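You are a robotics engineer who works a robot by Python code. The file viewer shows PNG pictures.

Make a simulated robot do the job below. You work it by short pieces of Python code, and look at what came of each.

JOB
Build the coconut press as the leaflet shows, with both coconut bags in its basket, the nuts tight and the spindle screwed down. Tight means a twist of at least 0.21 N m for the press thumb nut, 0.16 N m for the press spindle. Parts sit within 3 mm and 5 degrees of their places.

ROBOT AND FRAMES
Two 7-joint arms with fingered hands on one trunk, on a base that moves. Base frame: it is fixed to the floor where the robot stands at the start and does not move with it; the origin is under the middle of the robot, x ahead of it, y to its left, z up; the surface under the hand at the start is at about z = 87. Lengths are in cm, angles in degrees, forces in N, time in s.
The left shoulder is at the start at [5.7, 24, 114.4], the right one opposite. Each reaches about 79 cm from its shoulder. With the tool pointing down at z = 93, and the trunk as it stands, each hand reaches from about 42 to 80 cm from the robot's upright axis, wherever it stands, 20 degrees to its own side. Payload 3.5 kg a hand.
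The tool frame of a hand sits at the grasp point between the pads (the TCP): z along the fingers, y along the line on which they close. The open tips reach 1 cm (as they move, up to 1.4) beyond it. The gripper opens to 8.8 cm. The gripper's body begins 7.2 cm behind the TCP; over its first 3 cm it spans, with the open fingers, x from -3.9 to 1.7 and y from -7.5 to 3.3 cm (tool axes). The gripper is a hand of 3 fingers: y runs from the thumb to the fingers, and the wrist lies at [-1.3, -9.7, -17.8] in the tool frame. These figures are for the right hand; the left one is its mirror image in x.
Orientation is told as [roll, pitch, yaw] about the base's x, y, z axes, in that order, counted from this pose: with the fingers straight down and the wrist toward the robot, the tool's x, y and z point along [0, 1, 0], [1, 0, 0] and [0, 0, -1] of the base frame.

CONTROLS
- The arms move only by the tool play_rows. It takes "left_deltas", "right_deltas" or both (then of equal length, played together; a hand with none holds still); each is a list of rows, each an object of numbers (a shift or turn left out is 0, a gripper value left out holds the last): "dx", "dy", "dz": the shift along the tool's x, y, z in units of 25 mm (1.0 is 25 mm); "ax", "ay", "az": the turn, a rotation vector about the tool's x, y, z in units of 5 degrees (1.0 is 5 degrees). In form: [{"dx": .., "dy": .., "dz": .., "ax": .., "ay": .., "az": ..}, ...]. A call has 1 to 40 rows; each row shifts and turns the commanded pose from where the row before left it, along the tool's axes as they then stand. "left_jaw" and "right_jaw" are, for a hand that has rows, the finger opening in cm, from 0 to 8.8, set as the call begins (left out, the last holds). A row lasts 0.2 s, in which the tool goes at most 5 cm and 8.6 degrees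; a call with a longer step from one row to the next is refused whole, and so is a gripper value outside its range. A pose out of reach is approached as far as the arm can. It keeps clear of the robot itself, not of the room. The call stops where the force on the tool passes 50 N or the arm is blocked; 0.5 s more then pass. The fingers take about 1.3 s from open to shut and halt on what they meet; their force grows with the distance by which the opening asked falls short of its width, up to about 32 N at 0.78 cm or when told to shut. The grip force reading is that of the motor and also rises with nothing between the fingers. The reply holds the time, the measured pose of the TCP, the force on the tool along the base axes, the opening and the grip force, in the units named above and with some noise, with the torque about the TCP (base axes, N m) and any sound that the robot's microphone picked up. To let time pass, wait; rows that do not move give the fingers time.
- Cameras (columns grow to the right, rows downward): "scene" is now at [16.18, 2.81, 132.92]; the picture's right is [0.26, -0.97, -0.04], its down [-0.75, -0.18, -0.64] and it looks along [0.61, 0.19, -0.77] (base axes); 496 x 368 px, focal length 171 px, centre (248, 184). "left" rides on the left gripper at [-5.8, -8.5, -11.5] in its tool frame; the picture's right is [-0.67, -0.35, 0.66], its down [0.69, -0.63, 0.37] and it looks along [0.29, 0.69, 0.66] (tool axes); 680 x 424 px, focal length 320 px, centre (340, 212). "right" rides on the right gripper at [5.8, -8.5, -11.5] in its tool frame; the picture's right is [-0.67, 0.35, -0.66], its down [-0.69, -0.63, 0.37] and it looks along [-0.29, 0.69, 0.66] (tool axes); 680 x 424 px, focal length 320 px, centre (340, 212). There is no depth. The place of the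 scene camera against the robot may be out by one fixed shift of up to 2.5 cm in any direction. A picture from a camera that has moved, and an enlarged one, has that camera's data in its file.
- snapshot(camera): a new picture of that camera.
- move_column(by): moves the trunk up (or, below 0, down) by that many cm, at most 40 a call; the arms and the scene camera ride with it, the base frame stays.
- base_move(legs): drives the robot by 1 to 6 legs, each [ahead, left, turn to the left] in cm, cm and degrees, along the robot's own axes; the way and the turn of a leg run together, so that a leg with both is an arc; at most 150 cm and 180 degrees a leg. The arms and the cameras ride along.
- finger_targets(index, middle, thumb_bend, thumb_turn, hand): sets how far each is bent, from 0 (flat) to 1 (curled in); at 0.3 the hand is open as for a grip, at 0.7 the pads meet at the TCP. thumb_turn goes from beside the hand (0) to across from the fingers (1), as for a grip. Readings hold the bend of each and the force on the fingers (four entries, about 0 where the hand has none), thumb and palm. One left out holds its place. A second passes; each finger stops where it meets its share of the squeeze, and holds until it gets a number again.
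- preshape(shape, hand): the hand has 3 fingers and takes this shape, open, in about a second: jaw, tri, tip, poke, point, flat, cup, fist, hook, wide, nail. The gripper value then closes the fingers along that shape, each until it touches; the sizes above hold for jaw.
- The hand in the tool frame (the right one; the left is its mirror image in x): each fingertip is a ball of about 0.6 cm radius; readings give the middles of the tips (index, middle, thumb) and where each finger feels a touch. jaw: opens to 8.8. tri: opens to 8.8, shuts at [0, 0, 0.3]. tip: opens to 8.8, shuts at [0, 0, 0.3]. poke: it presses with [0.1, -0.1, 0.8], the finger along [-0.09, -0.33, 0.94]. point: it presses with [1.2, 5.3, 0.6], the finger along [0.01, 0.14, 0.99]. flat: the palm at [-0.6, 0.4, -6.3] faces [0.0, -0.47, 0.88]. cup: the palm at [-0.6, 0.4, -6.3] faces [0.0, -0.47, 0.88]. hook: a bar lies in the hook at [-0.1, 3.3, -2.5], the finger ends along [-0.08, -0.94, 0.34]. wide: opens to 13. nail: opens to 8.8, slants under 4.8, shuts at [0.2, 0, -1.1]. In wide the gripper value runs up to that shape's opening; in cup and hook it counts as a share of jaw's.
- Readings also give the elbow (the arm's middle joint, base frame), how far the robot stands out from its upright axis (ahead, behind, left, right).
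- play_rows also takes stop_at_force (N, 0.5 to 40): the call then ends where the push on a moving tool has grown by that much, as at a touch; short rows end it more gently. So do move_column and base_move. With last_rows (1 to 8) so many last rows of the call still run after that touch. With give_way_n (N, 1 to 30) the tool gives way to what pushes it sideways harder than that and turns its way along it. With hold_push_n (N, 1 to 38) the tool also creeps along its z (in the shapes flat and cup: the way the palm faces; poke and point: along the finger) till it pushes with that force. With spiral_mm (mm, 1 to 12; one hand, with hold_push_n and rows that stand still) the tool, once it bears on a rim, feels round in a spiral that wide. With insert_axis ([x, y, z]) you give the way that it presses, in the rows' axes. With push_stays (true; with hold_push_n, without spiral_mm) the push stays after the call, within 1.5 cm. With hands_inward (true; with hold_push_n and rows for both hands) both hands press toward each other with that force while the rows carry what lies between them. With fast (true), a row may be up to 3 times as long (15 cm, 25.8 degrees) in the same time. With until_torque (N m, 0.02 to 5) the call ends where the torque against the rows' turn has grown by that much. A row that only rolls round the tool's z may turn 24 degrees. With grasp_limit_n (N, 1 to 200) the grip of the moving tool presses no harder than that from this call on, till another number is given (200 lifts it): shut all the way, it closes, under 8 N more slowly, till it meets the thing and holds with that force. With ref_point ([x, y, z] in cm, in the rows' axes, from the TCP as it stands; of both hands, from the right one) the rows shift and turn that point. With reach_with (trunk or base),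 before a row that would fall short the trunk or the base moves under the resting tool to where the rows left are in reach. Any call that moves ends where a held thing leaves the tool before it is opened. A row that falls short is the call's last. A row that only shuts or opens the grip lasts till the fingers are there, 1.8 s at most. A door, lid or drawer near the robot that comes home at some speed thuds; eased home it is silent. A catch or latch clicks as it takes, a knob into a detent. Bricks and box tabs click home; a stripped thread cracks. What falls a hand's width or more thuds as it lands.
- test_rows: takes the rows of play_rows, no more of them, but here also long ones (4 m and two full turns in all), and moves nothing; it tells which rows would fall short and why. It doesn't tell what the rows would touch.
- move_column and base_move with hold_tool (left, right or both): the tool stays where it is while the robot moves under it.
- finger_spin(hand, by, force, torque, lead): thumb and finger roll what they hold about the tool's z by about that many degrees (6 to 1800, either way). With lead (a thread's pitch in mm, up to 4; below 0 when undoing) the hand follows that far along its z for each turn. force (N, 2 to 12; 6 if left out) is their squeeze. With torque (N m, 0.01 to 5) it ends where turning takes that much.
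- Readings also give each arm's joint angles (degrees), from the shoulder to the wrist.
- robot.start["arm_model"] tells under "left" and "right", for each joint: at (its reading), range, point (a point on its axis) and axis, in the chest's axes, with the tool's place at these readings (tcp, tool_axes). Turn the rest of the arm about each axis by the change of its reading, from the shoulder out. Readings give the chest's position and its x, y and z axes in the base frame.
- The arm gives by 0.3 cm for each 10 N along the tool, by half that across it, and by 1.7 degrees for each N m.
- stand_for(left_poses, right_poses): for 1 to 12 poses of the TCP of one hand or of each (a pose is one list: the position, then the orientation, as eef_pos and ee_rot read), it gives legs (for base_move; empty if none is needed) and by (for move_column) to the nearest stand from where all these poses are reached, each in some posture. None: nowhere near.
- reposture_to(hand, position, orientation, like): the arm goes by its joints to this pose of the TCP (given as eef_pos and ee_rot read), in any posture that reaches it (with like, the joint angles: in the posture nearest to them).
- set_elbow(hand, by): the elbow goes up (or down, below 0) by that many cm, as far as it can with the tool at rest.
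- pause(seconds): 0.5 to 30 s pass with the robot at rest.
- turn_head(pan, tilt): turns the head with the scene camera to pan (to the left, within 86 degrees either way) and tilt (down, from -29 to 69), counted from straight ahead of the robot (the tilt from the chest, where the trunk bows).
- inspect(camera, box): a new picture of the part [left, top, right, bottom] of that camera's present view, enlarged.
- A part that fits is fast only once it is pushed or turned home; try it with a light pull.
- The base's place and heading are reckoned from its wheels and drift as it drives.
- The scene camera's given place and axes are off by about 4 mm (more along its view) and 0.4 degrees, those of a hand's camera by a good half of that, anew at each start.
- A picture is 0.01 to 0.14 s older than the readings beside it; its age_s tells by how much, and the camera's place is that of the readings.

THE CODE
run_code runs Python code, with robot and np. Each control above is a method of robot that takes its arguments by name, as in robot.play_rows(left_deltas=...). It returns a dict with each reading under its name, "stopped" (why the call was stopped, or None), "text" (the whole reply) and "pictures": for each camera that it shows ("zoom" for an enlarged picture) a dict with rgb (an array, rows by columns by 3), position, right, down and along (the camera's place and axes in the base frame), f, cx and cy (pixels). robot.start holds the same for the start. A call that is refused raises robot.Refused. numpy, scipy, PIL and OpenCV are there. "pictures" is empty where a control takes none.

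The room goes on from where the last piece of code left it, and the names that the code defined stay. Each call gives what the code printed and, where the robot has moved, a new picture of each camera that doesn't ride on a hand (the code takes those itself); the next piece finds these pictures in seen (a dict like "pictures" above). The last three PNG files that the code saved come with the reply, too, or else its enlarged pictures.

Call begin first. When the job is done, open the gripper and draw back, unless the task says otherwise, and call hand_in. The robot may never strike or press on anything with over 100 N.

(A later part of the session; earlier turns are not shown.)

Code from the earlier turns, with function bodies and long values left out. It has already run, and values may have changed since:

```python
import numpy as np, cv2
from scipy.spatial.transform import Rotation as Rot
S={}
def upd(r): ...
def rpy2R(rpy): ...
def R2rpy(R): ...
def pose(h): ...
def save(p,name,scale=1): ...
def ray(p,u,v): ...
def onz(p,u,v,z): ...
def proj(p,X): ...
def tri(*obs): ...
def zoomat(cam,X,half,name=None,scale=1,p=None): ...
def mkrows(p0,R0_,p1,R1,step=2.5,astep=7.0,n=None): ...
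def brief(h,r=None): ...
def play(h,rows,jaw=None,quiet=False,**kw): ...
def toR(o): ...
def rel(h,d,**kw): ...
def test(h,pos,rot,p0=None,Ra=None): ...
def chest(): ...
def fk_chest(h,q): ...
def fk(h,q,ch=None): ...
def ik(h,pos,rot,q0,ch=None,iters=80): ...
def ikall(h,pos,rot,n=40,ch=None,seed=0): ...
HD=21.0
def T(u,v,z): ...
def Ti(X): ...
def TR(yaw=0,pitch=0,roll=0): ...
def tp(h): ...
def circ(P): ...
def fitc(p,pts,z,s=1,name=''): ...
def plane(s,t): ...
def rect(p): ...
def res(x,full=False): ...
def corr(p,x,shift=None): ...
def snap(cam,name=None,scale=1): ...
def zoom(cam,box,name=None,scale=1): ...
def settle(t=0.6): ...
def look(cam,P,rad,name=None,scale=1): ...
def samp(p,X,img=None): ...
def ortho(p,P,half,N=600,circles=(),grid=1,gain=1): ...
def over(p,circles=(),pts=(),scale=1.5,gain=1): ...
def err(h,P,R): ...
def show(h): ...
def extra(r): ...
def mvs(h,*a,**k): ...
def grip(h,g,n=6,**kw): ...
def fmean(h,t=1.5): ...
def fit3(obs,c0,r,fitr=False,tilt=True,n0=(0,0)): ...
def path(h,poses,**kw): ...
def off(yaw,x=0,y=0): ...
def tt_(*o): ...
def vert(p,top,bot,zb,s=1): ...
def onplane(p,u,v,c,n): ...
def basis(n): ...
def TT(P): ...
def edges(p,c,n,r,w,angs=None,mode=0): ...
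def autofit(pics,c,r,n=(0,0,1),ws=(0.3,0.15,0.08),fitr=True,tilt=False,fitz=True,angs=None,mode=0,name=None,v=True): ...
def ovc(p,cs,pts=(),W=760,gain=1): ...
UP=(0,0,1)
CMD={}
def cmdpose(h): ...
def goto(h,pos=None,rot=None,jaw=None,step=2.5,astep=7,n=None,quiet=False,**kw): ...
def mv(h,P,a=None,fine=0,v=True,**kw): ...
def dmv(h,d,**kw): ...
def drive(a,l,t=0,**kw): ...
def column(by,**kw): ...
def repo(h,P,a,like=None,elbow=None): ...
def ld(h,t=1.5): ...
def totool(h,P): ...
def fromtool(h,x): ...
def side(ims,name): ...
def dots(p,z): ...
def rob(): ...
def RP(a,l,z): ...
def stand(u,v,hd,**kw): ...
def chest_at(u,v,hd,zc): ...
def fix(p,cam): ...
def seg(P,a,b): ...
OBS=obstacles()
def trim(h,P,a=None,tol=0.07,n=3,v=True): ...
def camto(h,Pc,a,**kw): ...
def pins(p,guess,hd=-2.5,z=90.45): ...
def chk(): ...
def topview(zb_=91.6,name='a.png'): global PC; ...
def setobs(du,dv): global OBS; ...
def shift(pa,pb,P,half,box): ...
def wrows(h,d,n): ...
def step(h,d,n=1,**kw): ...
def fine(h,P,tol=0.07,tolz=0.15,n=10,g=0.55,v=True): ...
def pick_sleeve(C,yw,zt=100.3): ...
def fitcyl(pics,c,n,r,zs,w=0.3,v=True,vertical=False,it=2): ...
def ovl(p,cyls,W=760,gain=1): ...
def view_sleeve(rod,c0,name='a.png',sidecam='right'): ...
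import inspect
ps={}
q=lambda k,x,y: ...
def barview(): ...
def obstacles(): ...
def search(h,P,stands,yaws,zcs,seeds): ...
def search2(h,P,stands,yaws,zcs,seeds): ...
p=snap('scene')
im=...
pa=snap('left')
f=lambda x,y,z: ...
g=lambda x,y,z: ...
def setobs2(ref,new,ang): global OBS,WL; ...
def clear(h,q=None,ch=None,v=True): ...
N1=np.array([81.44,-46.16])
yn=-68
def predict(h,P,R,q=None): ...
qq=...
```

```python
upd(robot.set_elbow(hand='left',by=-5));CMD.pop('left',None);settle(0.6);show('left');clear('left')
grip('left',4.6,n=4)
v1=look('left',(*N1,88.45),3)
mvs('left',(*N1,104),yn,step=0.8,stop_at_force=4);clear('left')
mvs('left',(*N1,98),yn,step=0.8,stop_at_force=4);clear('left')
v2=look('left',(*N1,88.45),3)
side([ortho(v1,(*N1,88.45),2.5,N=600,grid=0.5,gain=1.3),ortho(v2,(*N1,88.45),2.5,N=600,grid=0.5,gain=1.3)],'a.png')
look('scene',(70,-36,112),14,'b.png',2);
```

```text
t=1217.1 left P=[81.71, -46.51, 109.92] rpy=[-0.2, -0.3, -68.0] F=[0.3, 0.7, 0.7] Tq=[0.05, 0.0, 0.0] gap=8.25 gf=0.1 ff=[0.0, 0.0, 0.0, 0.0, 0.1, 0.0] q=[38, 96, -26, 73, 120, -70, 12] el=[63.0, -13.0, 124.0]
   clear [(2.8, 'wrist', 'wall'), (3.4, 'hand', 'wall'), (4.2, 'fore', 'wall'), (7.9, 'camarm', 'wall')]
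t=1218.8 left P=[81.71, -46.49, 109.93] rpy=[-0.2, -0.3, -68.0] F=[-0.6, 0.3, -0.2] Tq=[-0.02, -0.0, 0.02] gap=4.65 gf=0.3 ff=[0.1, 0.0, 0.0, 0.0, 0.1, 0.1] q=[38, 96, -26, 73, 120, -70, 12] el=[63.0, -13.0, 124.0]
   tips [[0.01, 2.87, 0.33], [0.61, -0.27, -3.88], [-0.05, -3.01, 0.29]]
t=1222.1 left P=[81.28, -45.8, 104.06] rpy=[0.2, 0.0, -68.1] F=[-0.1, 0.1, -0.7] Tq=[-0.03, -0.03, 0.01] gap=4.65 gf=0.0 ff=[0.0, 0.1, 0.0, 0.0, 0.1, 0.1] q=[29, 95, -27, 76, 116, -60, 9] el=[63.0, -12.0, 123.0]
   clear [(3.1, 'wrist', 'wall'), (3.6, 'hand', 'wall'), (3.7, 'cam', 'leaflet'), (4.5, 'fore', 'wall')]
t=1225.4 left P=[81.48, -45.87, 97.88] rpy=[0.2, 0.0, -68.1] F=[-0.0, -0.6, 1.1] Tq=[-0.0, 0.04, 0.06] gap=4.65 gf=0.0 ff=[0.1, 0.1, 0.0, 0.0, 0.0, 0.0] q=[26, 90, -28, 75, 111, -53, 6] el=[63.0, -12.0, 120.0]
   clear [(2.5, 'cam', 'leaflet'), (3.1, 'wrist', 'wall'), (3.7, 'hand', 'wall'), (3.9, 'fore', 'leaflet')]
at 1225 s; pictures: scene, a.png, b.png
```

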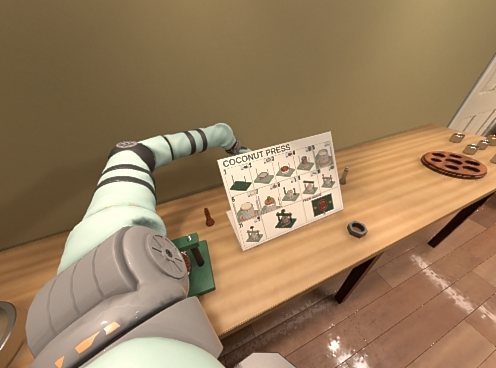

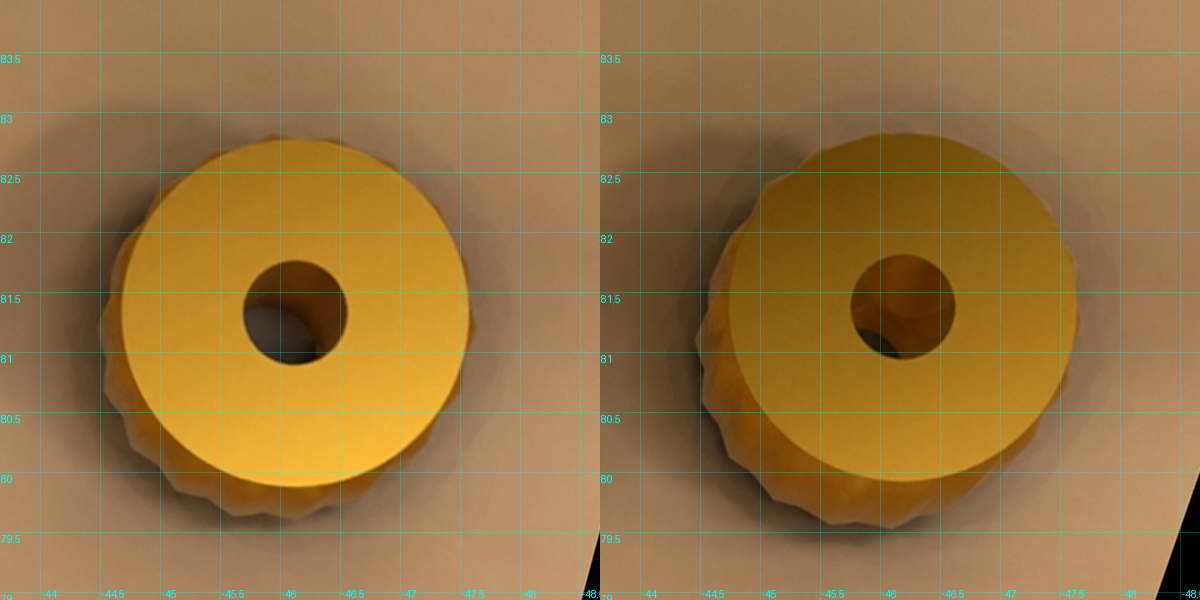

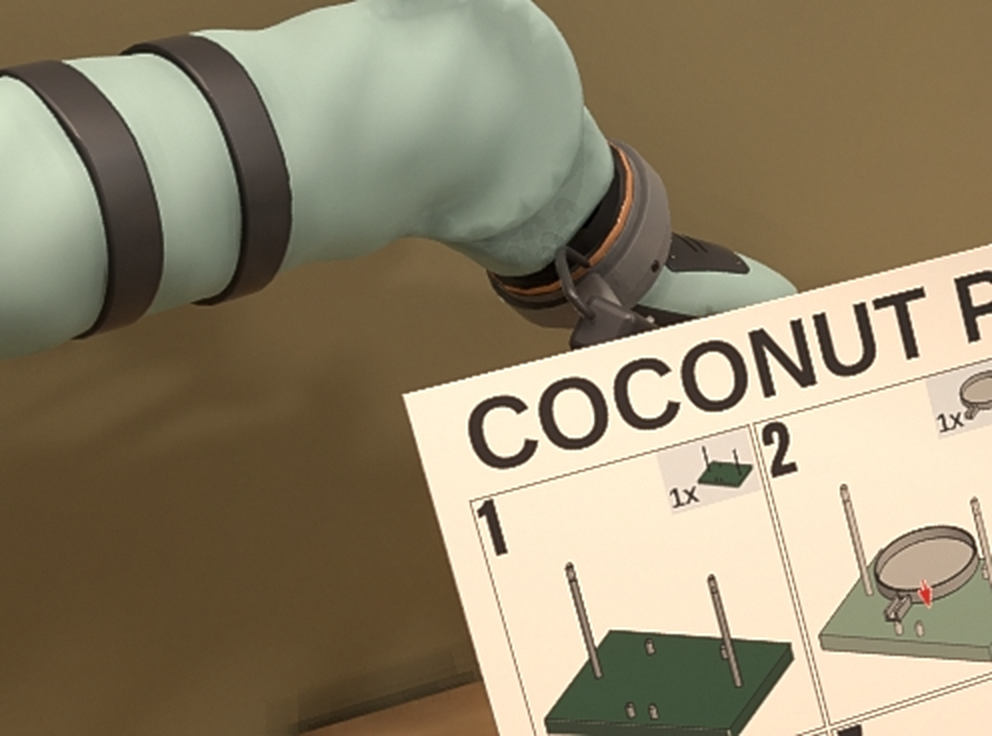

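```python
N1=np.array([81.35,-46.15]);Pg=N1+off(yn,y=0.07)
print('chest',Ti(S['chest position']).round(1))
mvs('left',(*Pg,94),yn,step=0.6,stop_at_force=4);print(clear('left',v=False)[:7])
mvs('left',(*Pg,90.3),yn,step=0.5,stop_at_force=4);print(clear('left',v=False)[:7]);print('chest',Ti(S['chest position']).round(1))
fine('left',(*Pg,90.2),tol=0.07,tolz=0.2)
v3=look('left',(*N1,88.45),4.5)
side([ortho(v3,(*N1,88.45),2.5,N=600,grid=0.5,gain=1.3),over(v3,pts=[fromtool('left',t) for t in S['left_fingertips']],scale=1.2)],'a.png')
```

```text
chest [  9.2 -20.3 120. ]
t=1228.0 left P=[81.35, -45.8, 94.02] rpy=[0.2, 0.0, -68.1] F=[0.1, 0.1, 0.2] Tq=[0.03, -0.0, -0.01] gap=4.65 gf=0.1 ff=[0.1, 0.0, 0.0, 0.0, 0.1, 0.1] q=[24, 86, -29, 74, 108, -49, 4] el=[63.0, -13.0, 118.0]
[(2.9, 'fore', 'leaflet'), (3.1, 'wrist', 'wall'), (3.7, 'hand', 'wall'), (4.4, 'cam', 'leaflet'), (4.5, 'fore', 'wall'), (5.6, 'cam', 'strut'), (6.4, 'camarm', 'leaflet')]
t=1230.5 left P=[81.25, -45.81, 90.23] rpy=[0.2, 0.0, -68.1] F=[0.7, -0.3, -0.4] Tq=[0.01, -0.01, 0.0] gap=4.65 gf=0.0 ff=[0.0, 0.0, 0.0, 0.0, 0.0, 0.0] q=[23, 82, -30, 71, 105, -46, 2] el=[63.0, -14.0, 115.0]
[(3.1, 'fore', 'leaflet'), (3.2, 'wrist', 'wall'), (3.7, 'hand', 'wall'), (4.4, 'cam', 'strut'), (4.6, 'fore', 'wall'), (6.1, 'camarm', 'strut'), (6.3, 'cam', 'leaflet')]
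chest [  9.2 -20.3 120. ]
fine 4 err [-0.02  0.04  0.04]
at 1234 s; pictures: scene, a.png
```

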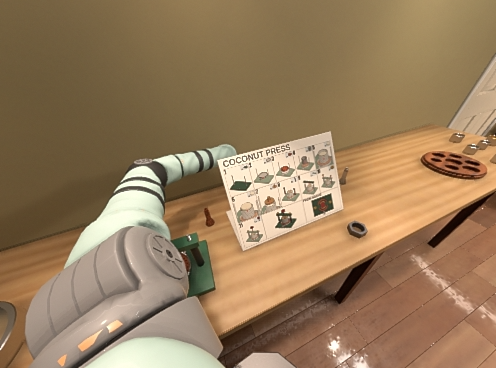

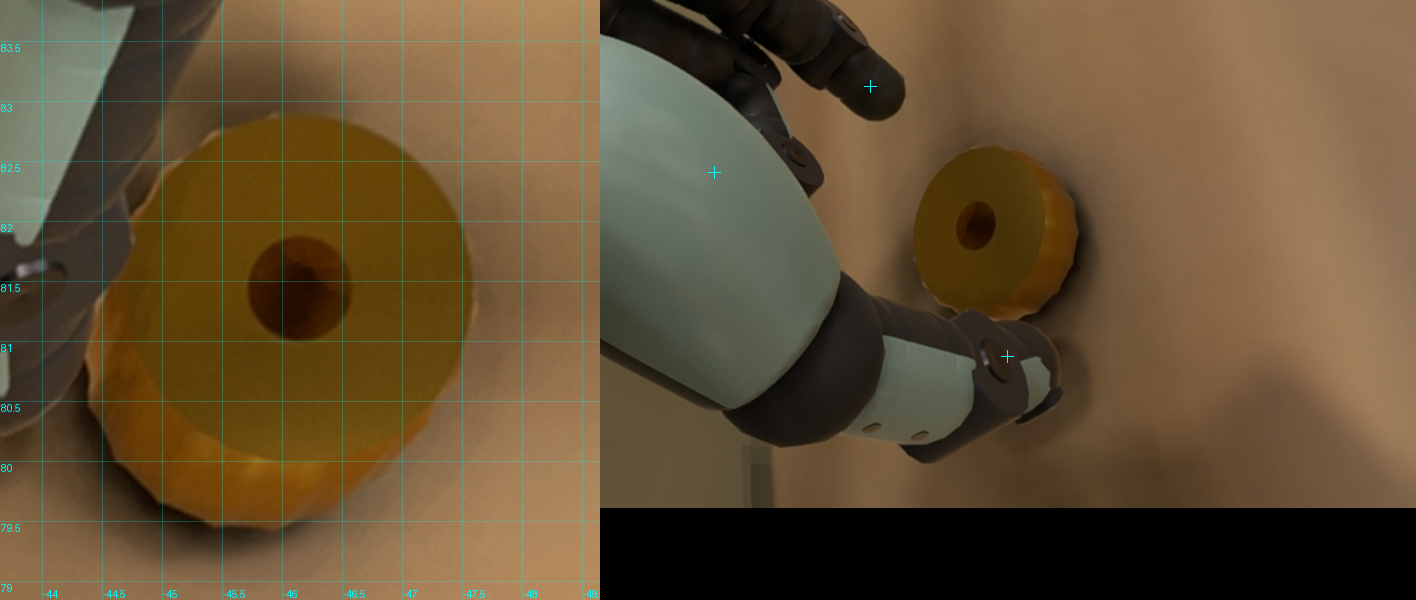

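```python
N1=np.array([81.37,-46.13]);Pg=N1+off(yn,y=0.07)
mvs('left',(*Pg,88.6),yn,step=0.2,stop_at_force=3)
fine('left',(*Pg,88.45),tol=0.07,tolz=0.1)
for k in range(5):
    step('left',(0,0,-0.12));settle(0.6);print(tp('left')[0],S['left_finger forces'],S.get('left_touch'))
    if max(S['left_finger forces'])>0.35: break
clear('left')
v3=look('left',(*N1,88.45),4.5,'a.png',1.5)
```

```text
t=1237.1 left P=[81.38, -46.21, 88.55] rpy=[0.2, 0.0, -68.1] F=[-0.1, 0.4, 0.4] Tq=[-0.0, -0.03, -0.01] gap=4.65 gf=0.1 ff=[0.1, 0.0, 0.0, 0.0, 0.1, 0.0] q=[24, 79, -30, 68, 104, -45, 0] el=[63.0, -14.0, 114.0]
fine 0 err [ 0.01  0.02 -0.1 ]
[ 81.42 -46.28  88.58] [0.0, 0.1, 0.1, 0.1, 0.0, 0.0] [[-0.5, 0.79, 0.23], [0.55, 0.86, 0.26], [-0.06, -1.16, 0.09]]
[ 81.36 -46.38  88.47] [0.1, 0.0, 0.0, 0.0, 0.1, 0.0] [[-0.5, 0.79, 0.23], [0.55, 0.86, 0.26], [-0.06, -1.16, 0.09]]
[ 81.44 -46.31  88.33] [0.0, 0.0, 0.1, 0.0, 0.0, 0.0] [[-0.5, 0.79, 0.23], [0.55, 0.86, 0.26], [-0.06, -1.16, 0.09]]
[ 81.38 -46.35  88.17] [0.0, 0.1, 0.0, 0.0, 0.0, 0.1] [[-0.5, 0.79, 0.23], [0.55, 0.86, 0.26], [-0.06, -1.16, 0.09]]
[ 81.46 -46.31  87.98] [0.0, 0.0, 0.1, 0.1, 0.0, 0.0] [[-0.5, 0.79, 0.23], [0.55, 0.86, 0.26], [-0.06, -1.16, 0.09]]
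   clear [(3.1, 'wrist', 'wall'), (3.5, 'fore', 'leaflet'), (3.7, 'cam', 'strut'), (3.7, 'hand', 'wall')]
at 1242 s; pictures: scene, a.png
```

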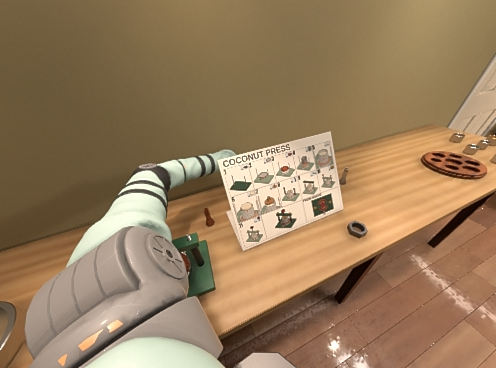

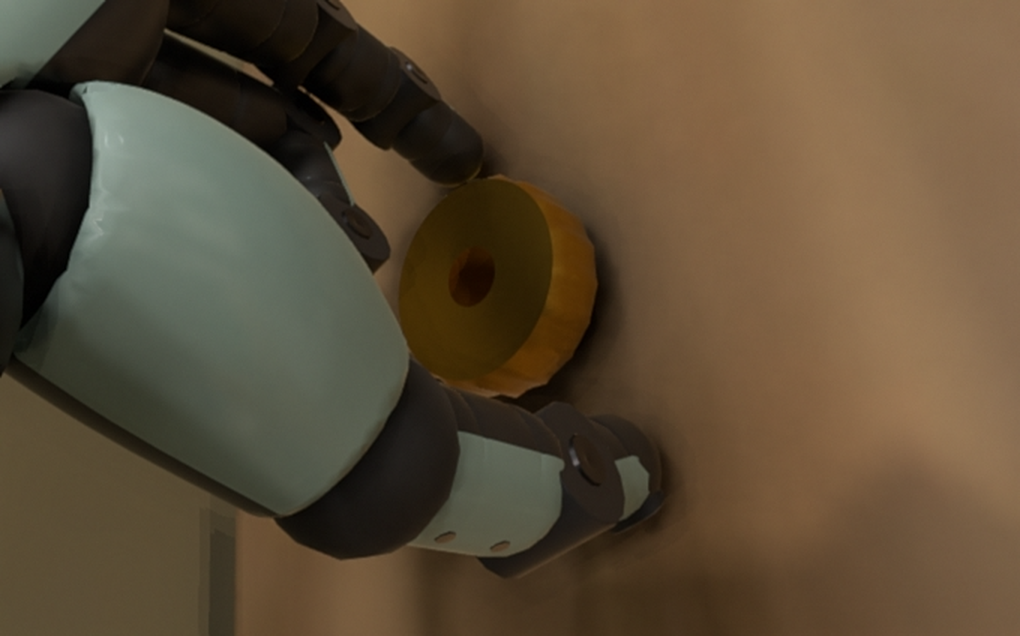

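```python
fine('left',(*Pg,88.08),tol=0.06,tolz=0.07)
S.pop('left_touch',None)
grip('left',0,grasp_limit_n=8,n=8);ld('left',1)
step('left',(0,0,0.8),4);ld('left',1.5);show('left');print(S['left_fingertips'])
v3=look('left',fromtool('left',[0,0,0]),3.5,'a.png',1.5)
```

```text
fine 3 err [0.   0.05 0.04]
t=1248.0 left P=[81.39, -46.25, 88.02] rpy=[0.2, 0.0, -68.1] F=[0.0, -0.2, 0.0] Tq=[-0.02, 0.01, -0.01] gap=2.67 gf=8.2 ff=[7.3, 0.1, 0.0, 0.0, 7.4, 0.0] q=[24, 78, -30, 68, 103, -45, 0] el=[63.0, -14.0, 114.0]
   tips [[-0.1, 1.79, 0.27], [0.73, -0.23, -4.9], [-0.02, -2.01, 0.16]]
meanF [ 0.34  0.13 -0.23] Tq [0.   0.   0.01] ff [7.5, 0.0, 0.0, 0.0, 7.5, 0.0] touch [[-0.06, 1.42, 0.32], None, [-0.03, -1.62, 0.25]]
meanF [ 0.12 -0.05 -0.71] Tq [-0.04  0.   -0.02] ff [7.3, 0.0, 0.0, 0.0, 7.2, 0.0] touch [[0.0, 1.5, 0.31], None, [-0.13, -1.44, 0.2]]
t=1251.6 left P=[81.42, -46.18, 88.88] rpy=[0.2, 0.0, -68.1] F=[-0.1, 0.0, -0.2] Tq=[-0.04, 0.0, -0.02] gap=2.54 gf=7.6 ff=[7.3, 0.0, 0.0, 0.0, 7.2, 0.0] q=[24, 79, -30, 69, 104, -45, 0] el=[62.0, -14.0, 115.0]
[[-0.05, 1.74, 0.32], [0.73, -0.23, -4.9], [-0.14, -1.95, 0.11]]
at 1252 s; pictures: scene, a.png
```

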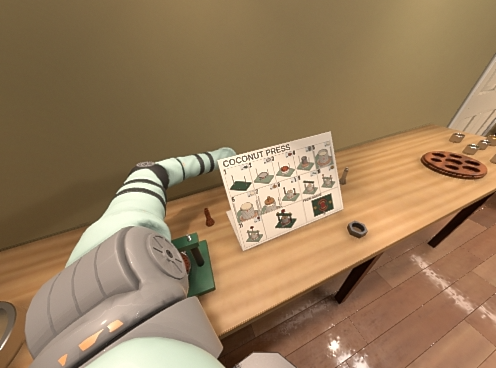

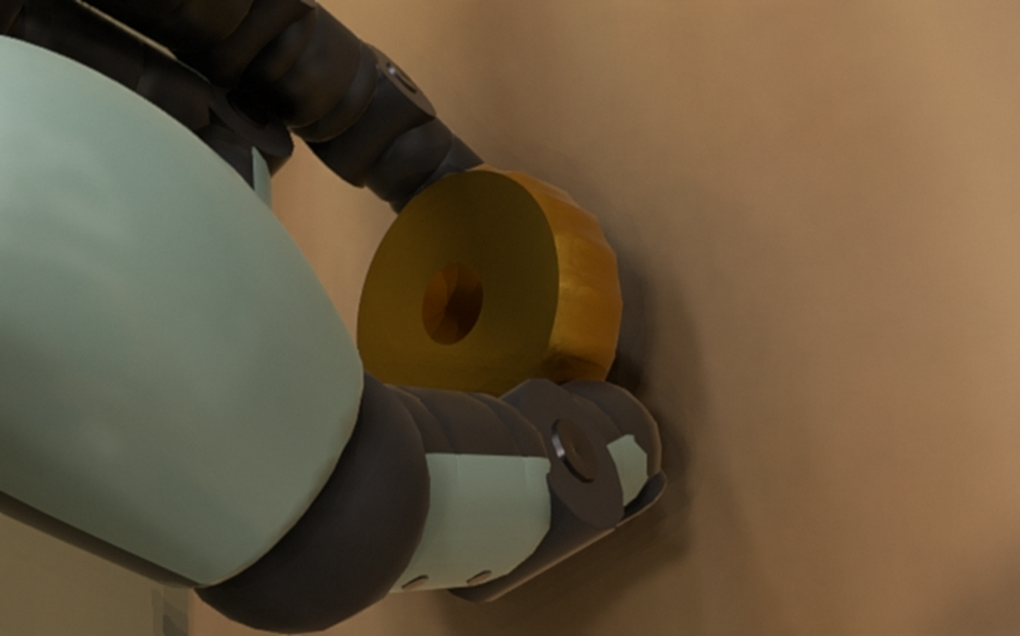

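```python
def nutov(h,c=(0,-0.05,-0.48),n=(0,0,-1),cam=None,rad=3):
    p=look(cam or h,fromtool(h,[0,0,0]),rad);C=fromtool(h,c);N=fromtool(h,np.array(c)+np.array(n))-C
    return p,ovl(p,[(C,N,1.45,0,0),(C,N,0.435,0,0),(C-N*1.45,N,1.5,0,0)],gain=1.5)
p1,i1=nutov('left')
for z in (94,100,106,112):
    mvs('left',(81.4,-46.15,z),yn,step=0.6,stop_at_force=5);clear('left')
mvs('left',(76,-44,121),-70,step=1.0);clear('left');ld('left',0.5)
p2,i2=nutov('left');side([i1,i2],'a.png')
```

```text
t=1254.6 left P=[81.42, -46.18, 93.95] rpy=[0.2, 0.0, -68.1] F=[0.1, 0.1, -1.1] Tq=[0.01, 0.01, 0.06] gap=2.42 gf=8.2 ff=[7.8, 0.0, 0.0, 0.1, 7.7, 0.1] q=[24, 85, -28, 73, 107, -50, 4] el=[63.0, -13.0, 117.0]
   clear [(2.8, 'fore', 'leaflet'), (3.0, 'wrist', 'wall'), (3.6, 'hand', 'wall'), (4.4, 'fore', 'wall')]
t=1257.8 left P=[81.38, -46.23, 99.96] rpy=[0.2, 0.0, -68.1] F=[-0.2, 0.1, 0.0] Tq=[0.02, 0.0, 0.02] gap=2.44 gf=8.1 ff=[8.1, 0.1, 0.0, 0.1, 8.1, 0.0] q=[27, 90, -26, 76, 112, -56, 8] el=[63.0, -13.0, 120.0]
   clear [(2.1, 'cam', 'leaflet'), (3.1, 'wrist', 'wall'), (3.7, 'hand', 'wall'), (4.0, 'camarm', 'leaflet')]
t=1261.1 left P=[81.52, -46.25, 106.0] rpy=[0.2, 0.0, -68.1] F=[0.0, -0.4, -0.8] Tq=[-0.03, 0.01, 0.05] gap=2.44 gf=8.5 ff=[8.2, 0.0, 0.0, 0.0, 8.1, 0.0] q=[32, 94, -25, 75, 116, -64, 10] el=[63.0, -13.0, 123.0]
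   clear [(3.1, 'wrist', 'wall'), (3.6, 'hand', 'wall'), (4.5, 'fore', 'wall'), (4.9, 'cam', 'leaflet')]
t=1264.4 left P=[81.47, -46.37, 112.03] rpy=[0.2, 0.0, -68.1] F=[0.4, -0.6, -0.1] Tq=[-0.03, 0.01, 0.0] gap=2.44 gf=8.2 ff=[8.0, 0.0, 0.1, 0.0, 8.0, 0.0] q=[40, 96, -24, 73, 120, -75, 14] el=[63.0, -13.0, 124.0]
   clear [(3.2, 'wrist', 'wall'), (3.7, 'hand', 'wall'), (4.6, 'fore', 'wall'), (8.3, 'camarm', 'wall')]
t=1267.5 left P=[76.02, -44.19, 121.06] rpy=[0.0, 0.4, -70.1] F=[0.1, -0.4, -1.2] Tq=[0.01, 0.03, -0.01] gap=2.44 gf=7.8 ff=[8.0, 0.0, 0.0, 0.0, 8.2, 0.0] q=[41, 106, -21, 82, 130, -83, 22] el=[61.0, -10.0, 130.0]
   clear [(8.3, 'wrist', 'wall'), (9.1, 'hand', 'wall'), (9.5, 'fore', 'wall'), (13.4, 'camarm', 'wall')]
meanF [-0.1  -0.09 -0.83] Tq [-0.01  0.01  0.  ] ff [8.0, 0.1, 0.0, 0.0, 8.2, 0.0] touch [[-0.04, 1.36, 0.28], None, [-0.06, -1.54, 0.24]]
at 1268 s; pictures: scene, a.png
```

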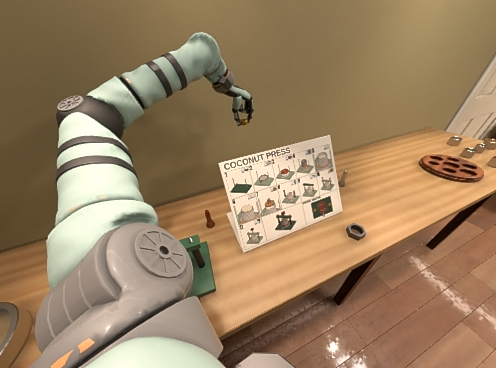

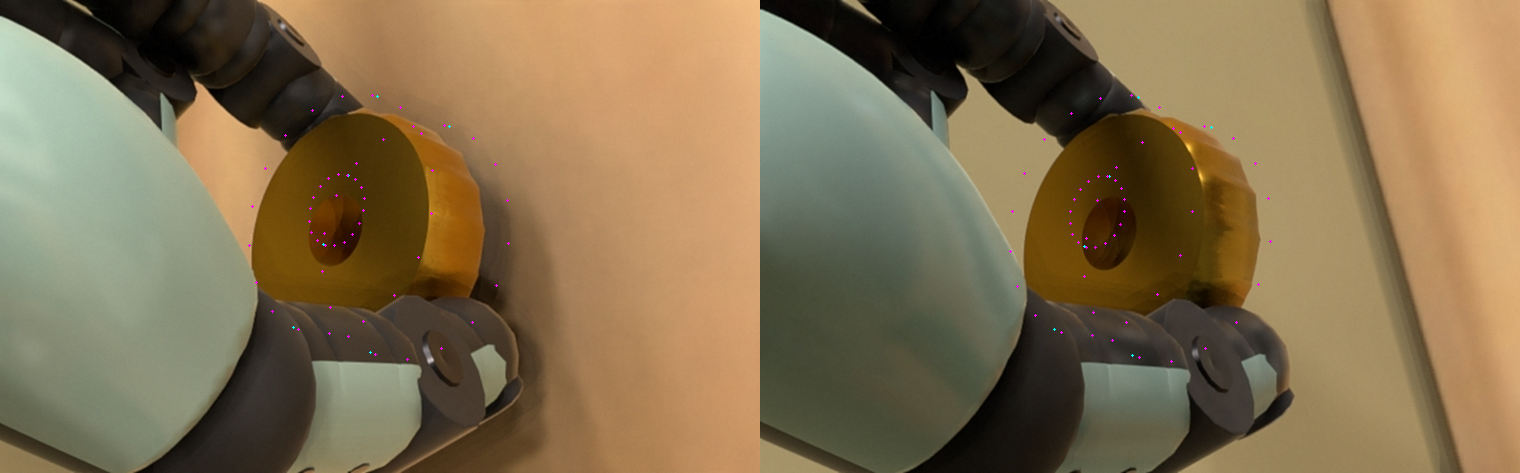

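```python
mvs('left',(62,-50,122),-75,step=1.0)
mvs('left',(47,-60,122),-82,step=1.0)
column(6);show('left');show('right')
stand(0,-14,-70)
drive(0,0,70)
upd(robot.turn_head(pan=5,tilt=40));settle(0.6);show('left');show('right');ld('left',0.5)
snap('scene','a.png',2);
```

```text
t=1272.8 left P=[62.09, -50.04, 121.94] rpy=[-0.0, 0.3, -75.0] F=[-0.6, -0.1, -0.5] Tq=[0.04, 0.0, 0.02] gap=2.44 gf=8.2 ff=[8.0, 0.0, 0.0, 0.1, 8.1, 0.0] q=[56, 97, -23, 104, 121, -94, 52] el=[63.0, -14.0, 128.0]
t=1277.7 left P=[47.02, -60.12, 121.85] rpy=[0.1, 0.0, -81.9] F=[-0.0, 0.5, -0.5] Tq=[0.04, -0.01, 0.02] gap=2.43 gf=8.1 ff=[7.2, 0.1, 0.0, 0.0, 7.3, 0.1] q=[82, 70, -40, 107, 114, -108, 76] el=[61.0, -29.0, 127.0]
chest [  8.5 -18.8 126.9] [-34.4, 11.0]
t=1279.6 left P=[46.92, -60.06, 127.91] rpy=[0.0, 0.0, -81.9] F=[-0.2, -0.2, -0.6] Tq=[0.04, -0.0, -0.01] gap=2.36 gf=8.0 ff=[7.0, 0.1, 0.1, 0.0, 7.1, 0.0] q=[89, 73, -55, 104, 112, -96, 70] el=[60.0, -26.0, 136.0]
t=1279.6 right P=[2.93, -67.6, 122.41] rpy=[0.0, 0.3, -60.5] F=[0.9, -0.9, -0.9] Tq=[-0.01, -0.03, 0.0] gap=4.97 gf=0.1 ff=[0.0, 0.0, 0.0, 0.0, 0.0, 0.0] q=[82, 84, -55, 128, 108, -91, 84] el=[-31.0, -54.0, 136.0]
robot (array([  0.17084031, -14.20469336]), -69.8) stop None
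robot u,v,hd [ -0.09 -14.19] -1.7 stop None
t=1287.9 left P=[51.33, 5.93, 127.97] rpy=[0.0, -0.1, -13.9] F=[0.3, -0.1, -0.7] Tq=[-0.02, 0.02, 0.04] gap=2.49 gf=8.3 ff=[8.0, 0.0, 0.0, 0.0, 8.0, 0.1] q=[89, 73, -55, 104, 113, -96, 70] el=[25.0, 31.0, 136.0]
t=1287.9 right P=[41.68, -37.66, 122.5] rpy=[0.1, 0.3, 7.3] F=[0.2, -0.3, 0.6] Tq=[-0.02, 0.02, 0.01] gap=4.97 gf=0.0 ff=[0.1, 0.0, 0.0, 0.1, 0.1, 0.1] q=[82, 84, -55, 128, 108, -91, 84] el=[17.0, -64.0, 136.0]
meanF [ 0.38  0.23 -0.74] Tq [-0.03  0.02 -0.02] ff [8.2, 0.0, 0.0, 0.1, 8.0, 0.0] touch [[-0.01, 1.52, 0.29], None, [0.0, -1.55, 0.2]]
at 1288 s; pictures: scene, a.png
```

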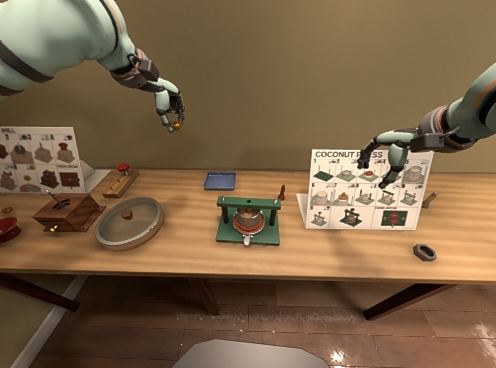

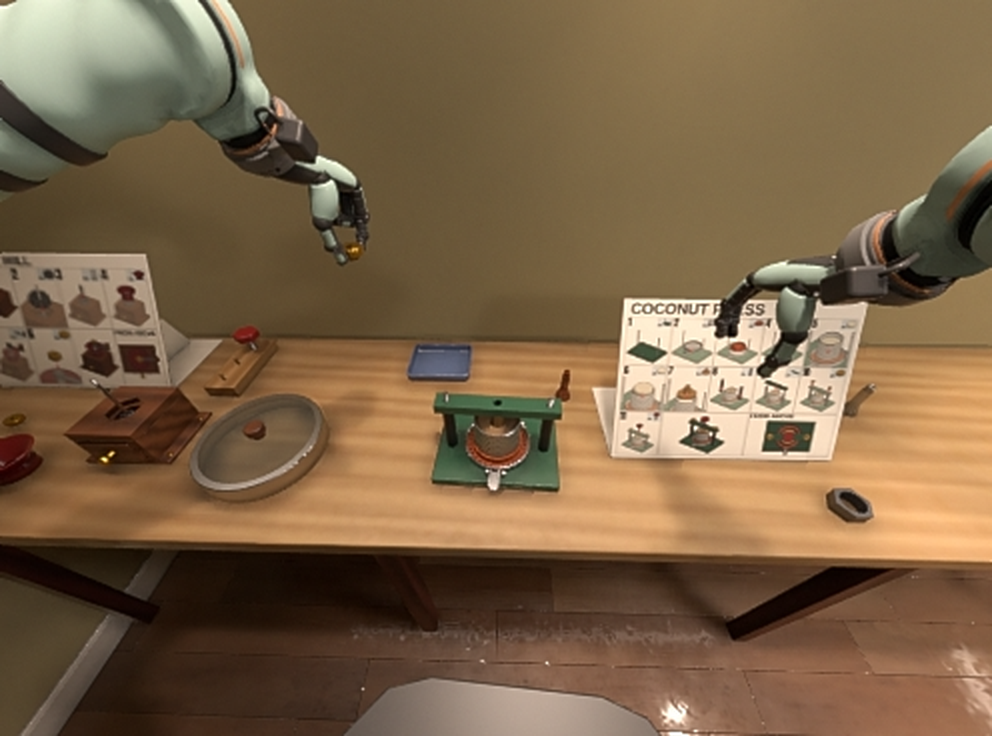

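```python
mvs('right',(44,-28,110),62)
mvs('left',(51.6,-2.2,112),-25,step=1.2)
mvs('left',(51.6,-2.2,107.5),-25,step=0.8)
def nutview(R0,h='left',o='right',dz=2,rs=2.2,ro=4,rh=3.5):
    C=np.array(R0)+np.array([0,0,dz])
    ps['s']=look('scene',C,rs);ps['o']=look(o,C,ro);ps['h']=look(h,C,rh)
    side([ovl(ps[k],[],gain=1.3) for k in 'soh'],'a.png')
nutview((51.6,-2.2,103.2))
Q_=lambda k,x,y:(ps[k],x,y,760/ps[k]['rgb'].shape[1])
```

```text
t=1291.0 right P=[44.06, -28.07, 109.77] rpy=[0.0, 0.1, 62.2] F=[0.1, 1.1, 0.7] Tq=[0.02, 0.02, 0.01] gap=4.97 gf=0.2 ff=[0.0, 0.0, 0.1, 0.0, 0.0, 0.0] q=[63, 62, -53, 113, 107, -70, 17] el=[23.0, -60.0, 125.0]
t=1294.8 left P=[51.48, -2.37, 112.02] rpy=[0.1, 0.1, -25.2] F=[0.9, -0.1, -0.9] Tq=[-0.01, 0.04, 0.03] gap=2.49 gf=8.2 ff=[8.0, 0.1, 0.0, 0.1, 8.0, 0.0] q=[73, 60, -60, 110, 88, -80, 68] el=[29.0, 28.0, 127.0]
t=1296.8 left P=[51.3, -2.25, 107.61] rpy=[0.1, 0.1, -25.2] F=[-0.1, -0.4, -0.5] Tq=[-0.03, 0.03, 0.0] gap=2.49 gf=7.9 ff=[8.0, 0.0, 0.1, 0.1, 8.0, 0.0] q=[68, 58, -61, 110, 80, -76, 67] el=[28.0, 28.0, 125.0]
at 1297 s; pictures: scene, a.png
```

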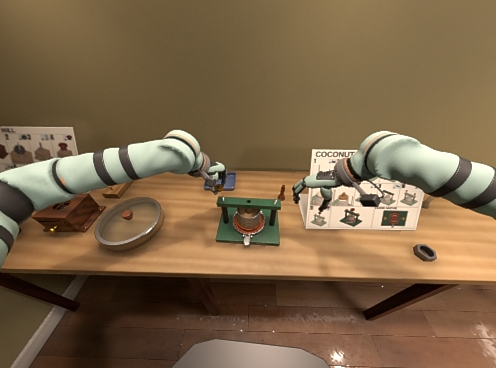

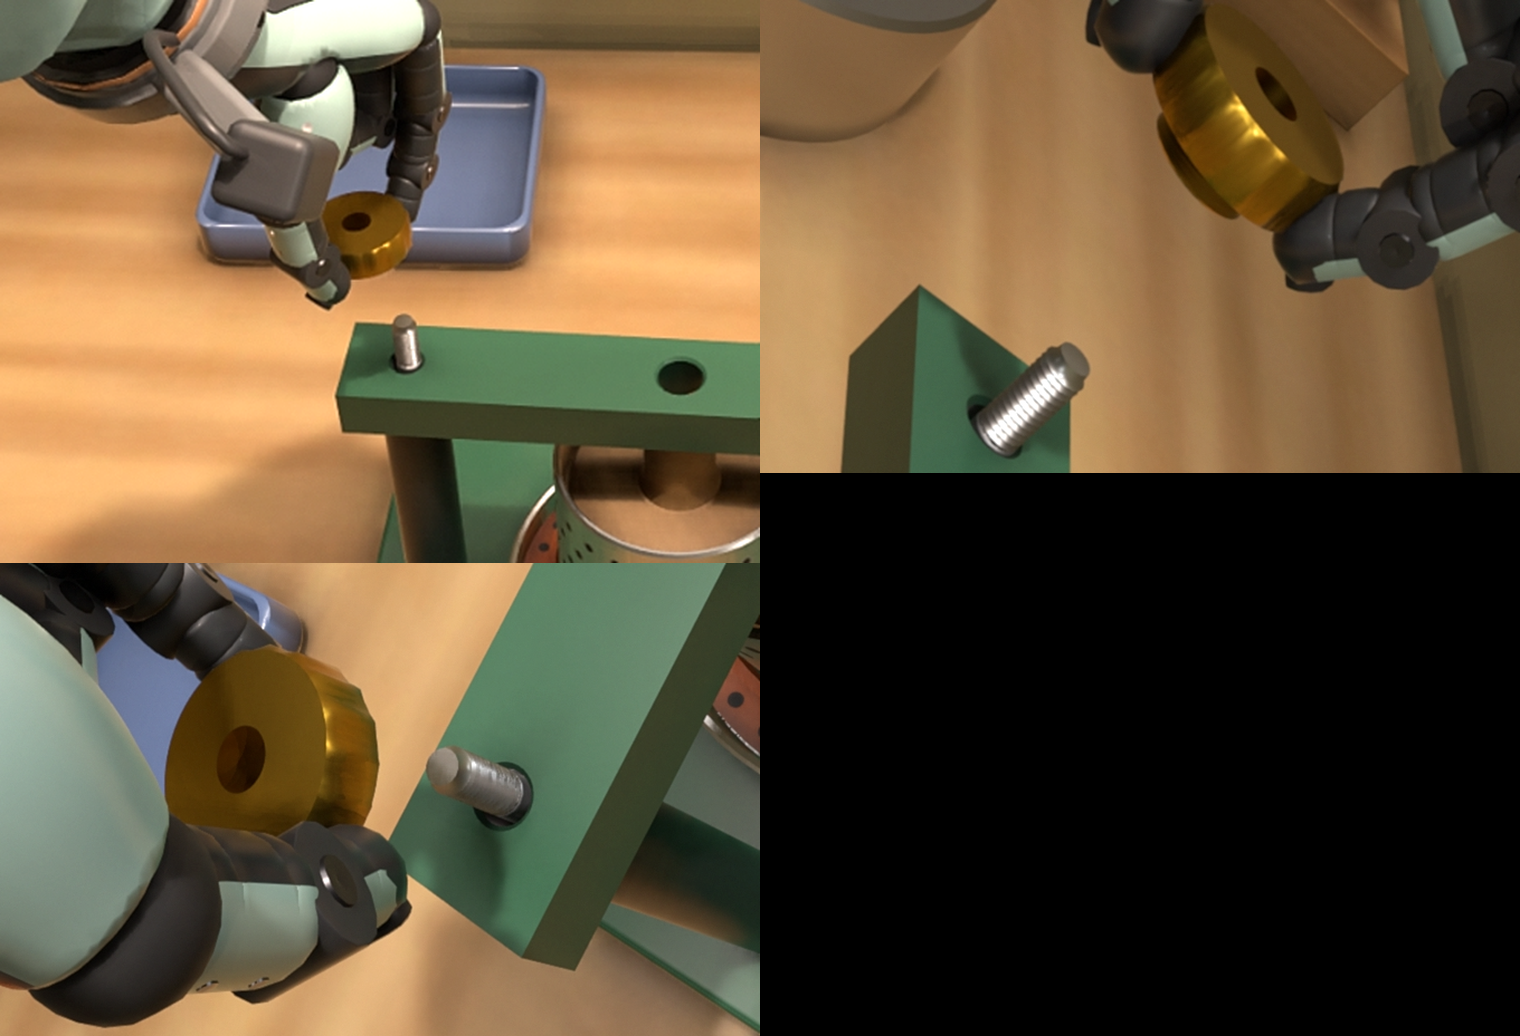

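```python
nt=tt_(Q_('s',356,221),Q_('o',516,94),Q_('h',241,197));print('nut top',nt,'tool',totool('left',nt[0]).round(2))
rt=tt_(Q_('s',403.5,321),Q_('o',313,360),Q_('h',444,204));print('rod',rt)
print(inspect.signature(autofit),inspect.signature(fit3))
side([ovl(ps[k],[(nt[0],UP,1.45,-1.05,0),(nt[0],UP,0.435,0,0),(nt[0],UP,0.85,-1.5,-1.5)],gain=1.4) for k in 'soh'],'a.png')
```

```text
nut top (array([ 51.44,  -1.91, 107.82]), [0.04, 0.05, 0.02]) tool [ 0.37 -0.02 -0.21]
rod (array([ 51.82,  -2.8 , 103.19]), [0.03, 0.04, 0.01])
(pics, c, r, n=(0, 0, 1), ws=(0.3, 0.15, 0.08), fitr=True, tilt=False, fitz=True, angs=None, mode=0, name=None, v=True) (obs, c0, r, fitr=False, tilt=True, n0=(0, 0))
at 1297 s; pictures: a.png
```

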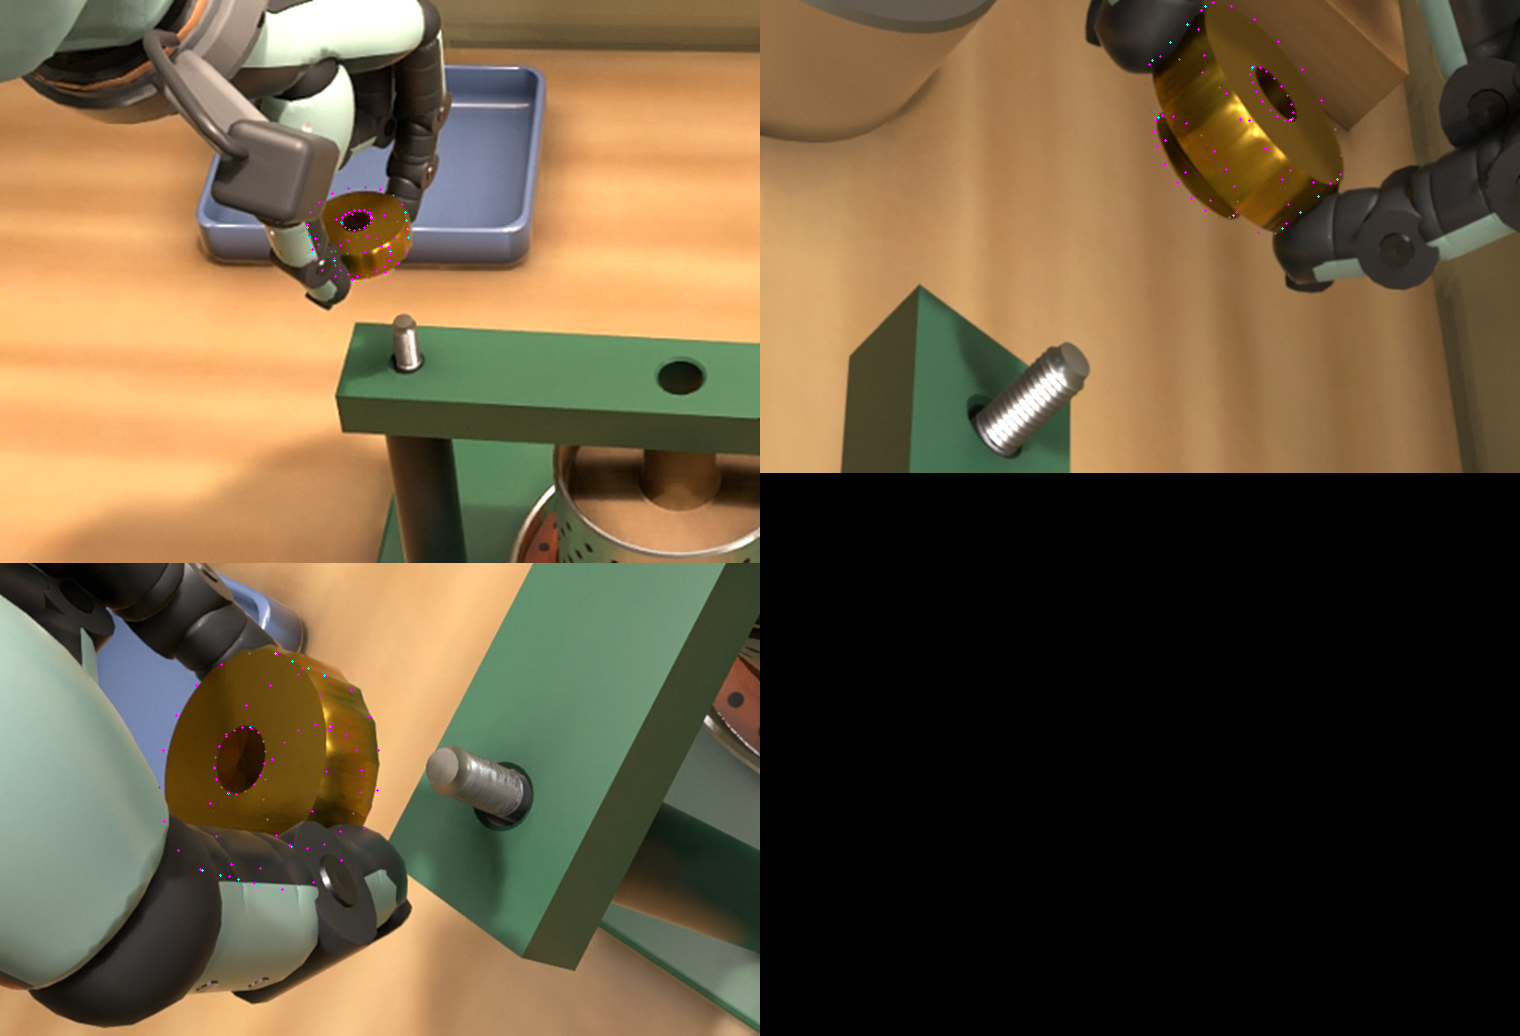

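```python
ps['o2']=look('right',nt[0]-np.array([0,0,0.5]),2.2);ps['h2']=look('left',nt[0]-np.array([0,0,0.5]),2.2)
cN,nN,rN=autofit([ps['o2'],ps['h2'],ps['s']],nt[0],1.44,tilt=True,ws=(0.2,0.1,0.06))
cB,nB,rB=autofit([ps['o2'],ps['h2']],nt[0],0.435,tilt=True,ws=(0.12,0.06))
side([ovl(ps[k],[(cN,nN,rN,0,0),(cB,nB,rB,0,0)],gain=1.6) for k in ('o2','h2')],'a.png')
side([ps['o2'],ps['h2']],'b.png')
```

```text
fit c [ 51.39  -1.95 107.85] n [0.017 0.034 0.999] dia 2.86 inl 173 / 221
fit c [ 51.4   -1.93 107.86] n [0.024 0.048 0.999] dia 0.87 inl 133 / 160
at 1297 s; pictures: a.png, b.png
```

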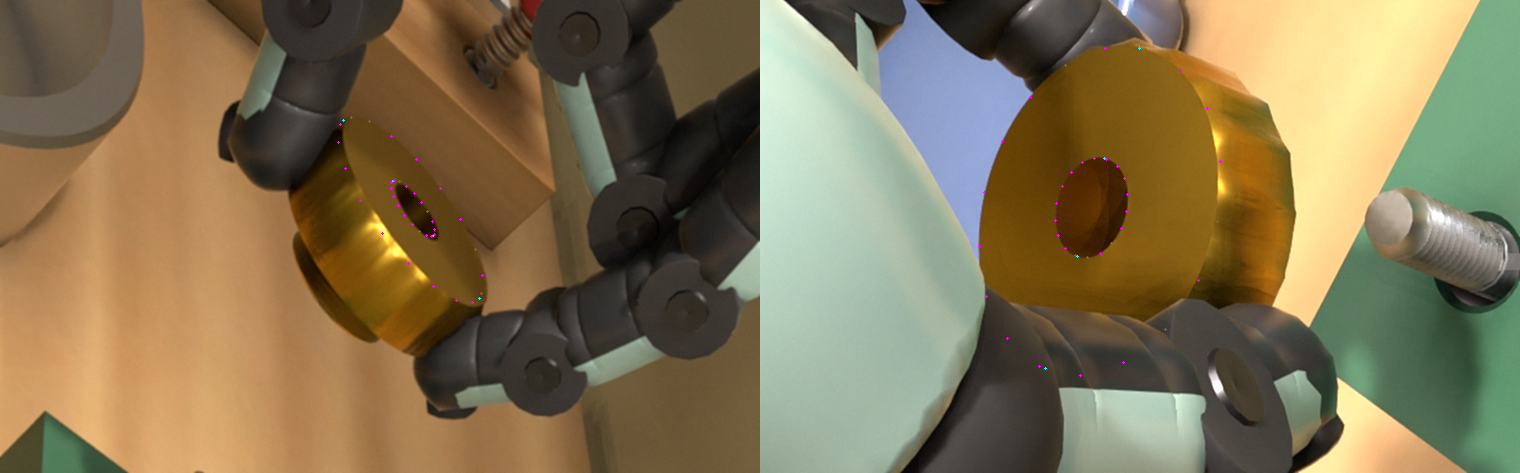

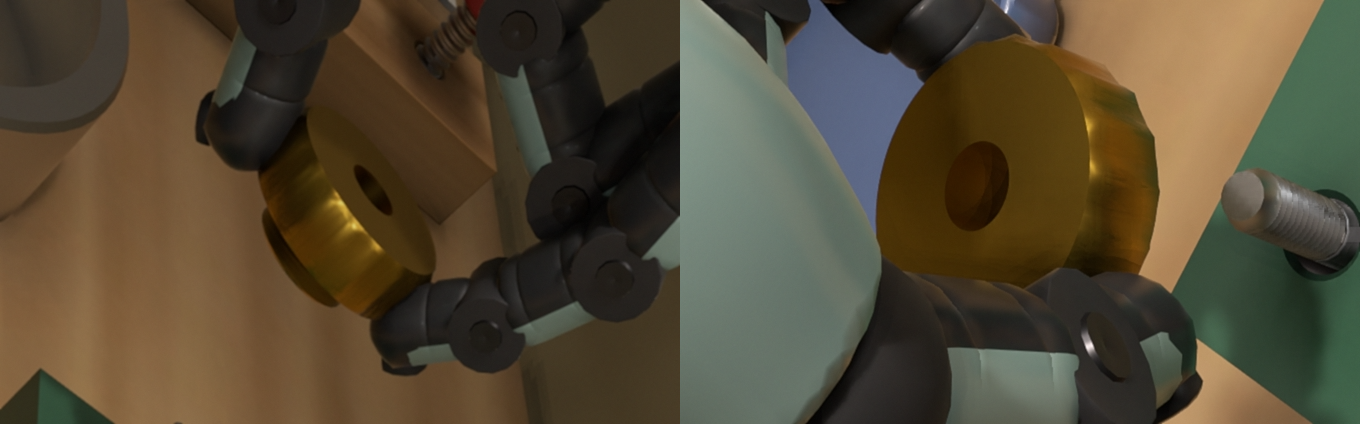

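```python
nN=np.array([0.02,0.038,1.]);nN/=np.linalg.norm(nN)
ct=totool('left',(51.40,-1.94,107.85));p_,R_=pose('left');nt_=R_.T@TT(nN);print(ct,nt_)
def align(n):
    a=np.cross(n,UP);return Rot.from_rotvec(TT(a/np.linalg.norm(a)*np.arcsin(np.linalg.norm(a)))).as_matrix()
Rn=align(nN)@R_;print(R2rpy(Rn)-np.array([0,0,HD]))
RL=np.array([51.82,-2.8,103.19])
def tcp_for(Ptop,R): return np.array(Ptop)-Ti(R@ct)
Q=tcp_for(RL+np.array([0,0,1.5+0.5]),Rn)
play('left',[{}]*3,jaw=0,grasp_limit_n=11,quiet=True)
mvs('left',Q+np.array([0,0,0.6]),Rn,step=0.5)
fine('left',Q,tol=0.05,tolz=0.1);show('left')
def nutfit(h='left',o='right',name='a.png',R0=None,c0=None):
    c0=fromtool(h,ct) if c0 is None else c0
    R0=RL if R0 is None else R0
    C=(c0+R0)/2
    ps['o']=look(o,C-np.array([0,0,0.3]),2.8);ps['h']=look(h,C,2.4);ps['s']=look('scene',C,1.5)
    cN,nN,rN=autofit([ps['o'],ps['h'],ps['s']],c0,1.43,tilt=True,fitr=False,ws=(0.25,0.12,0.06))
    cB,nB,rB=autofit([ps['o'],ps['h']],cN,0.435,tilt=True,fitr=False,ws=(0.12,0.06))
    side([ovl(ps[k],[(cN,nN,rN,0,0),(cB,nB,rB,0,0),(R0,UP,0.39,-1.5,0)],gain=1.5) for k in 'ohs'],name)
    b=cN-1.5*nN;print('bore foot - rod',(b-R0).round(2),'tool',totool(h,cN).round(2))
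    return cN,nN
cN,nN=nutfit()
```

```text
[ 0.32712947 -0.04319368 -0.23935439] [ 4.46031748e-02  1.71438691e-04 -9.99004768e-01]
[ 2.55642183e+00 -9.82271347e-03 -2.51980666e+01]
t=1299.3 left P=[51.56, -3.08, 105.46] rpy=[2.5, 0.2, -25.1] F=[-0.8, 0.2, -1.9] Tq=[0.0, 0.0, -0.01] gap=2.46 gf=10.4 ff=[10.1, 0.0, 0.0, 0.0, 10.1, 0.1] q=[67, 55, -63, 109, 76, -78, 69] el=[29.0, 26.0, 124.0]
fine 3 err [ 0.03 -0.02 -0.  ]
t=1302.1 left P=[51.7, -3.08, 104.94] rpy=[2.5, 0.2, -25.1] F=[0.0, 0.6, -0.6] Tq=[0.02, -0.01, 0.01] gap=2.36 gf=10.5 ff=[9.7, 0.1, 0.0, 0.0, 9.7, 0.1] q=[66, 55, -63, 108, 75, -77, 69] el=[29.0, 27.0, 123.0]
fit c [ 51.74  -2.92 105.33] n [0.013 0.007 1.   ] dia 2.86 inl 168 / 222
fit c [ 51.79  -2.87 105.31] n [0.02  0.015 1.   ] dia 0.87 inl 146 / 167
bore foot - rod [-0.1  -0.13  0.64] tool [ 0.18 -0.03 -0.39]
at 1302 s; pictures: scene, a.png
```

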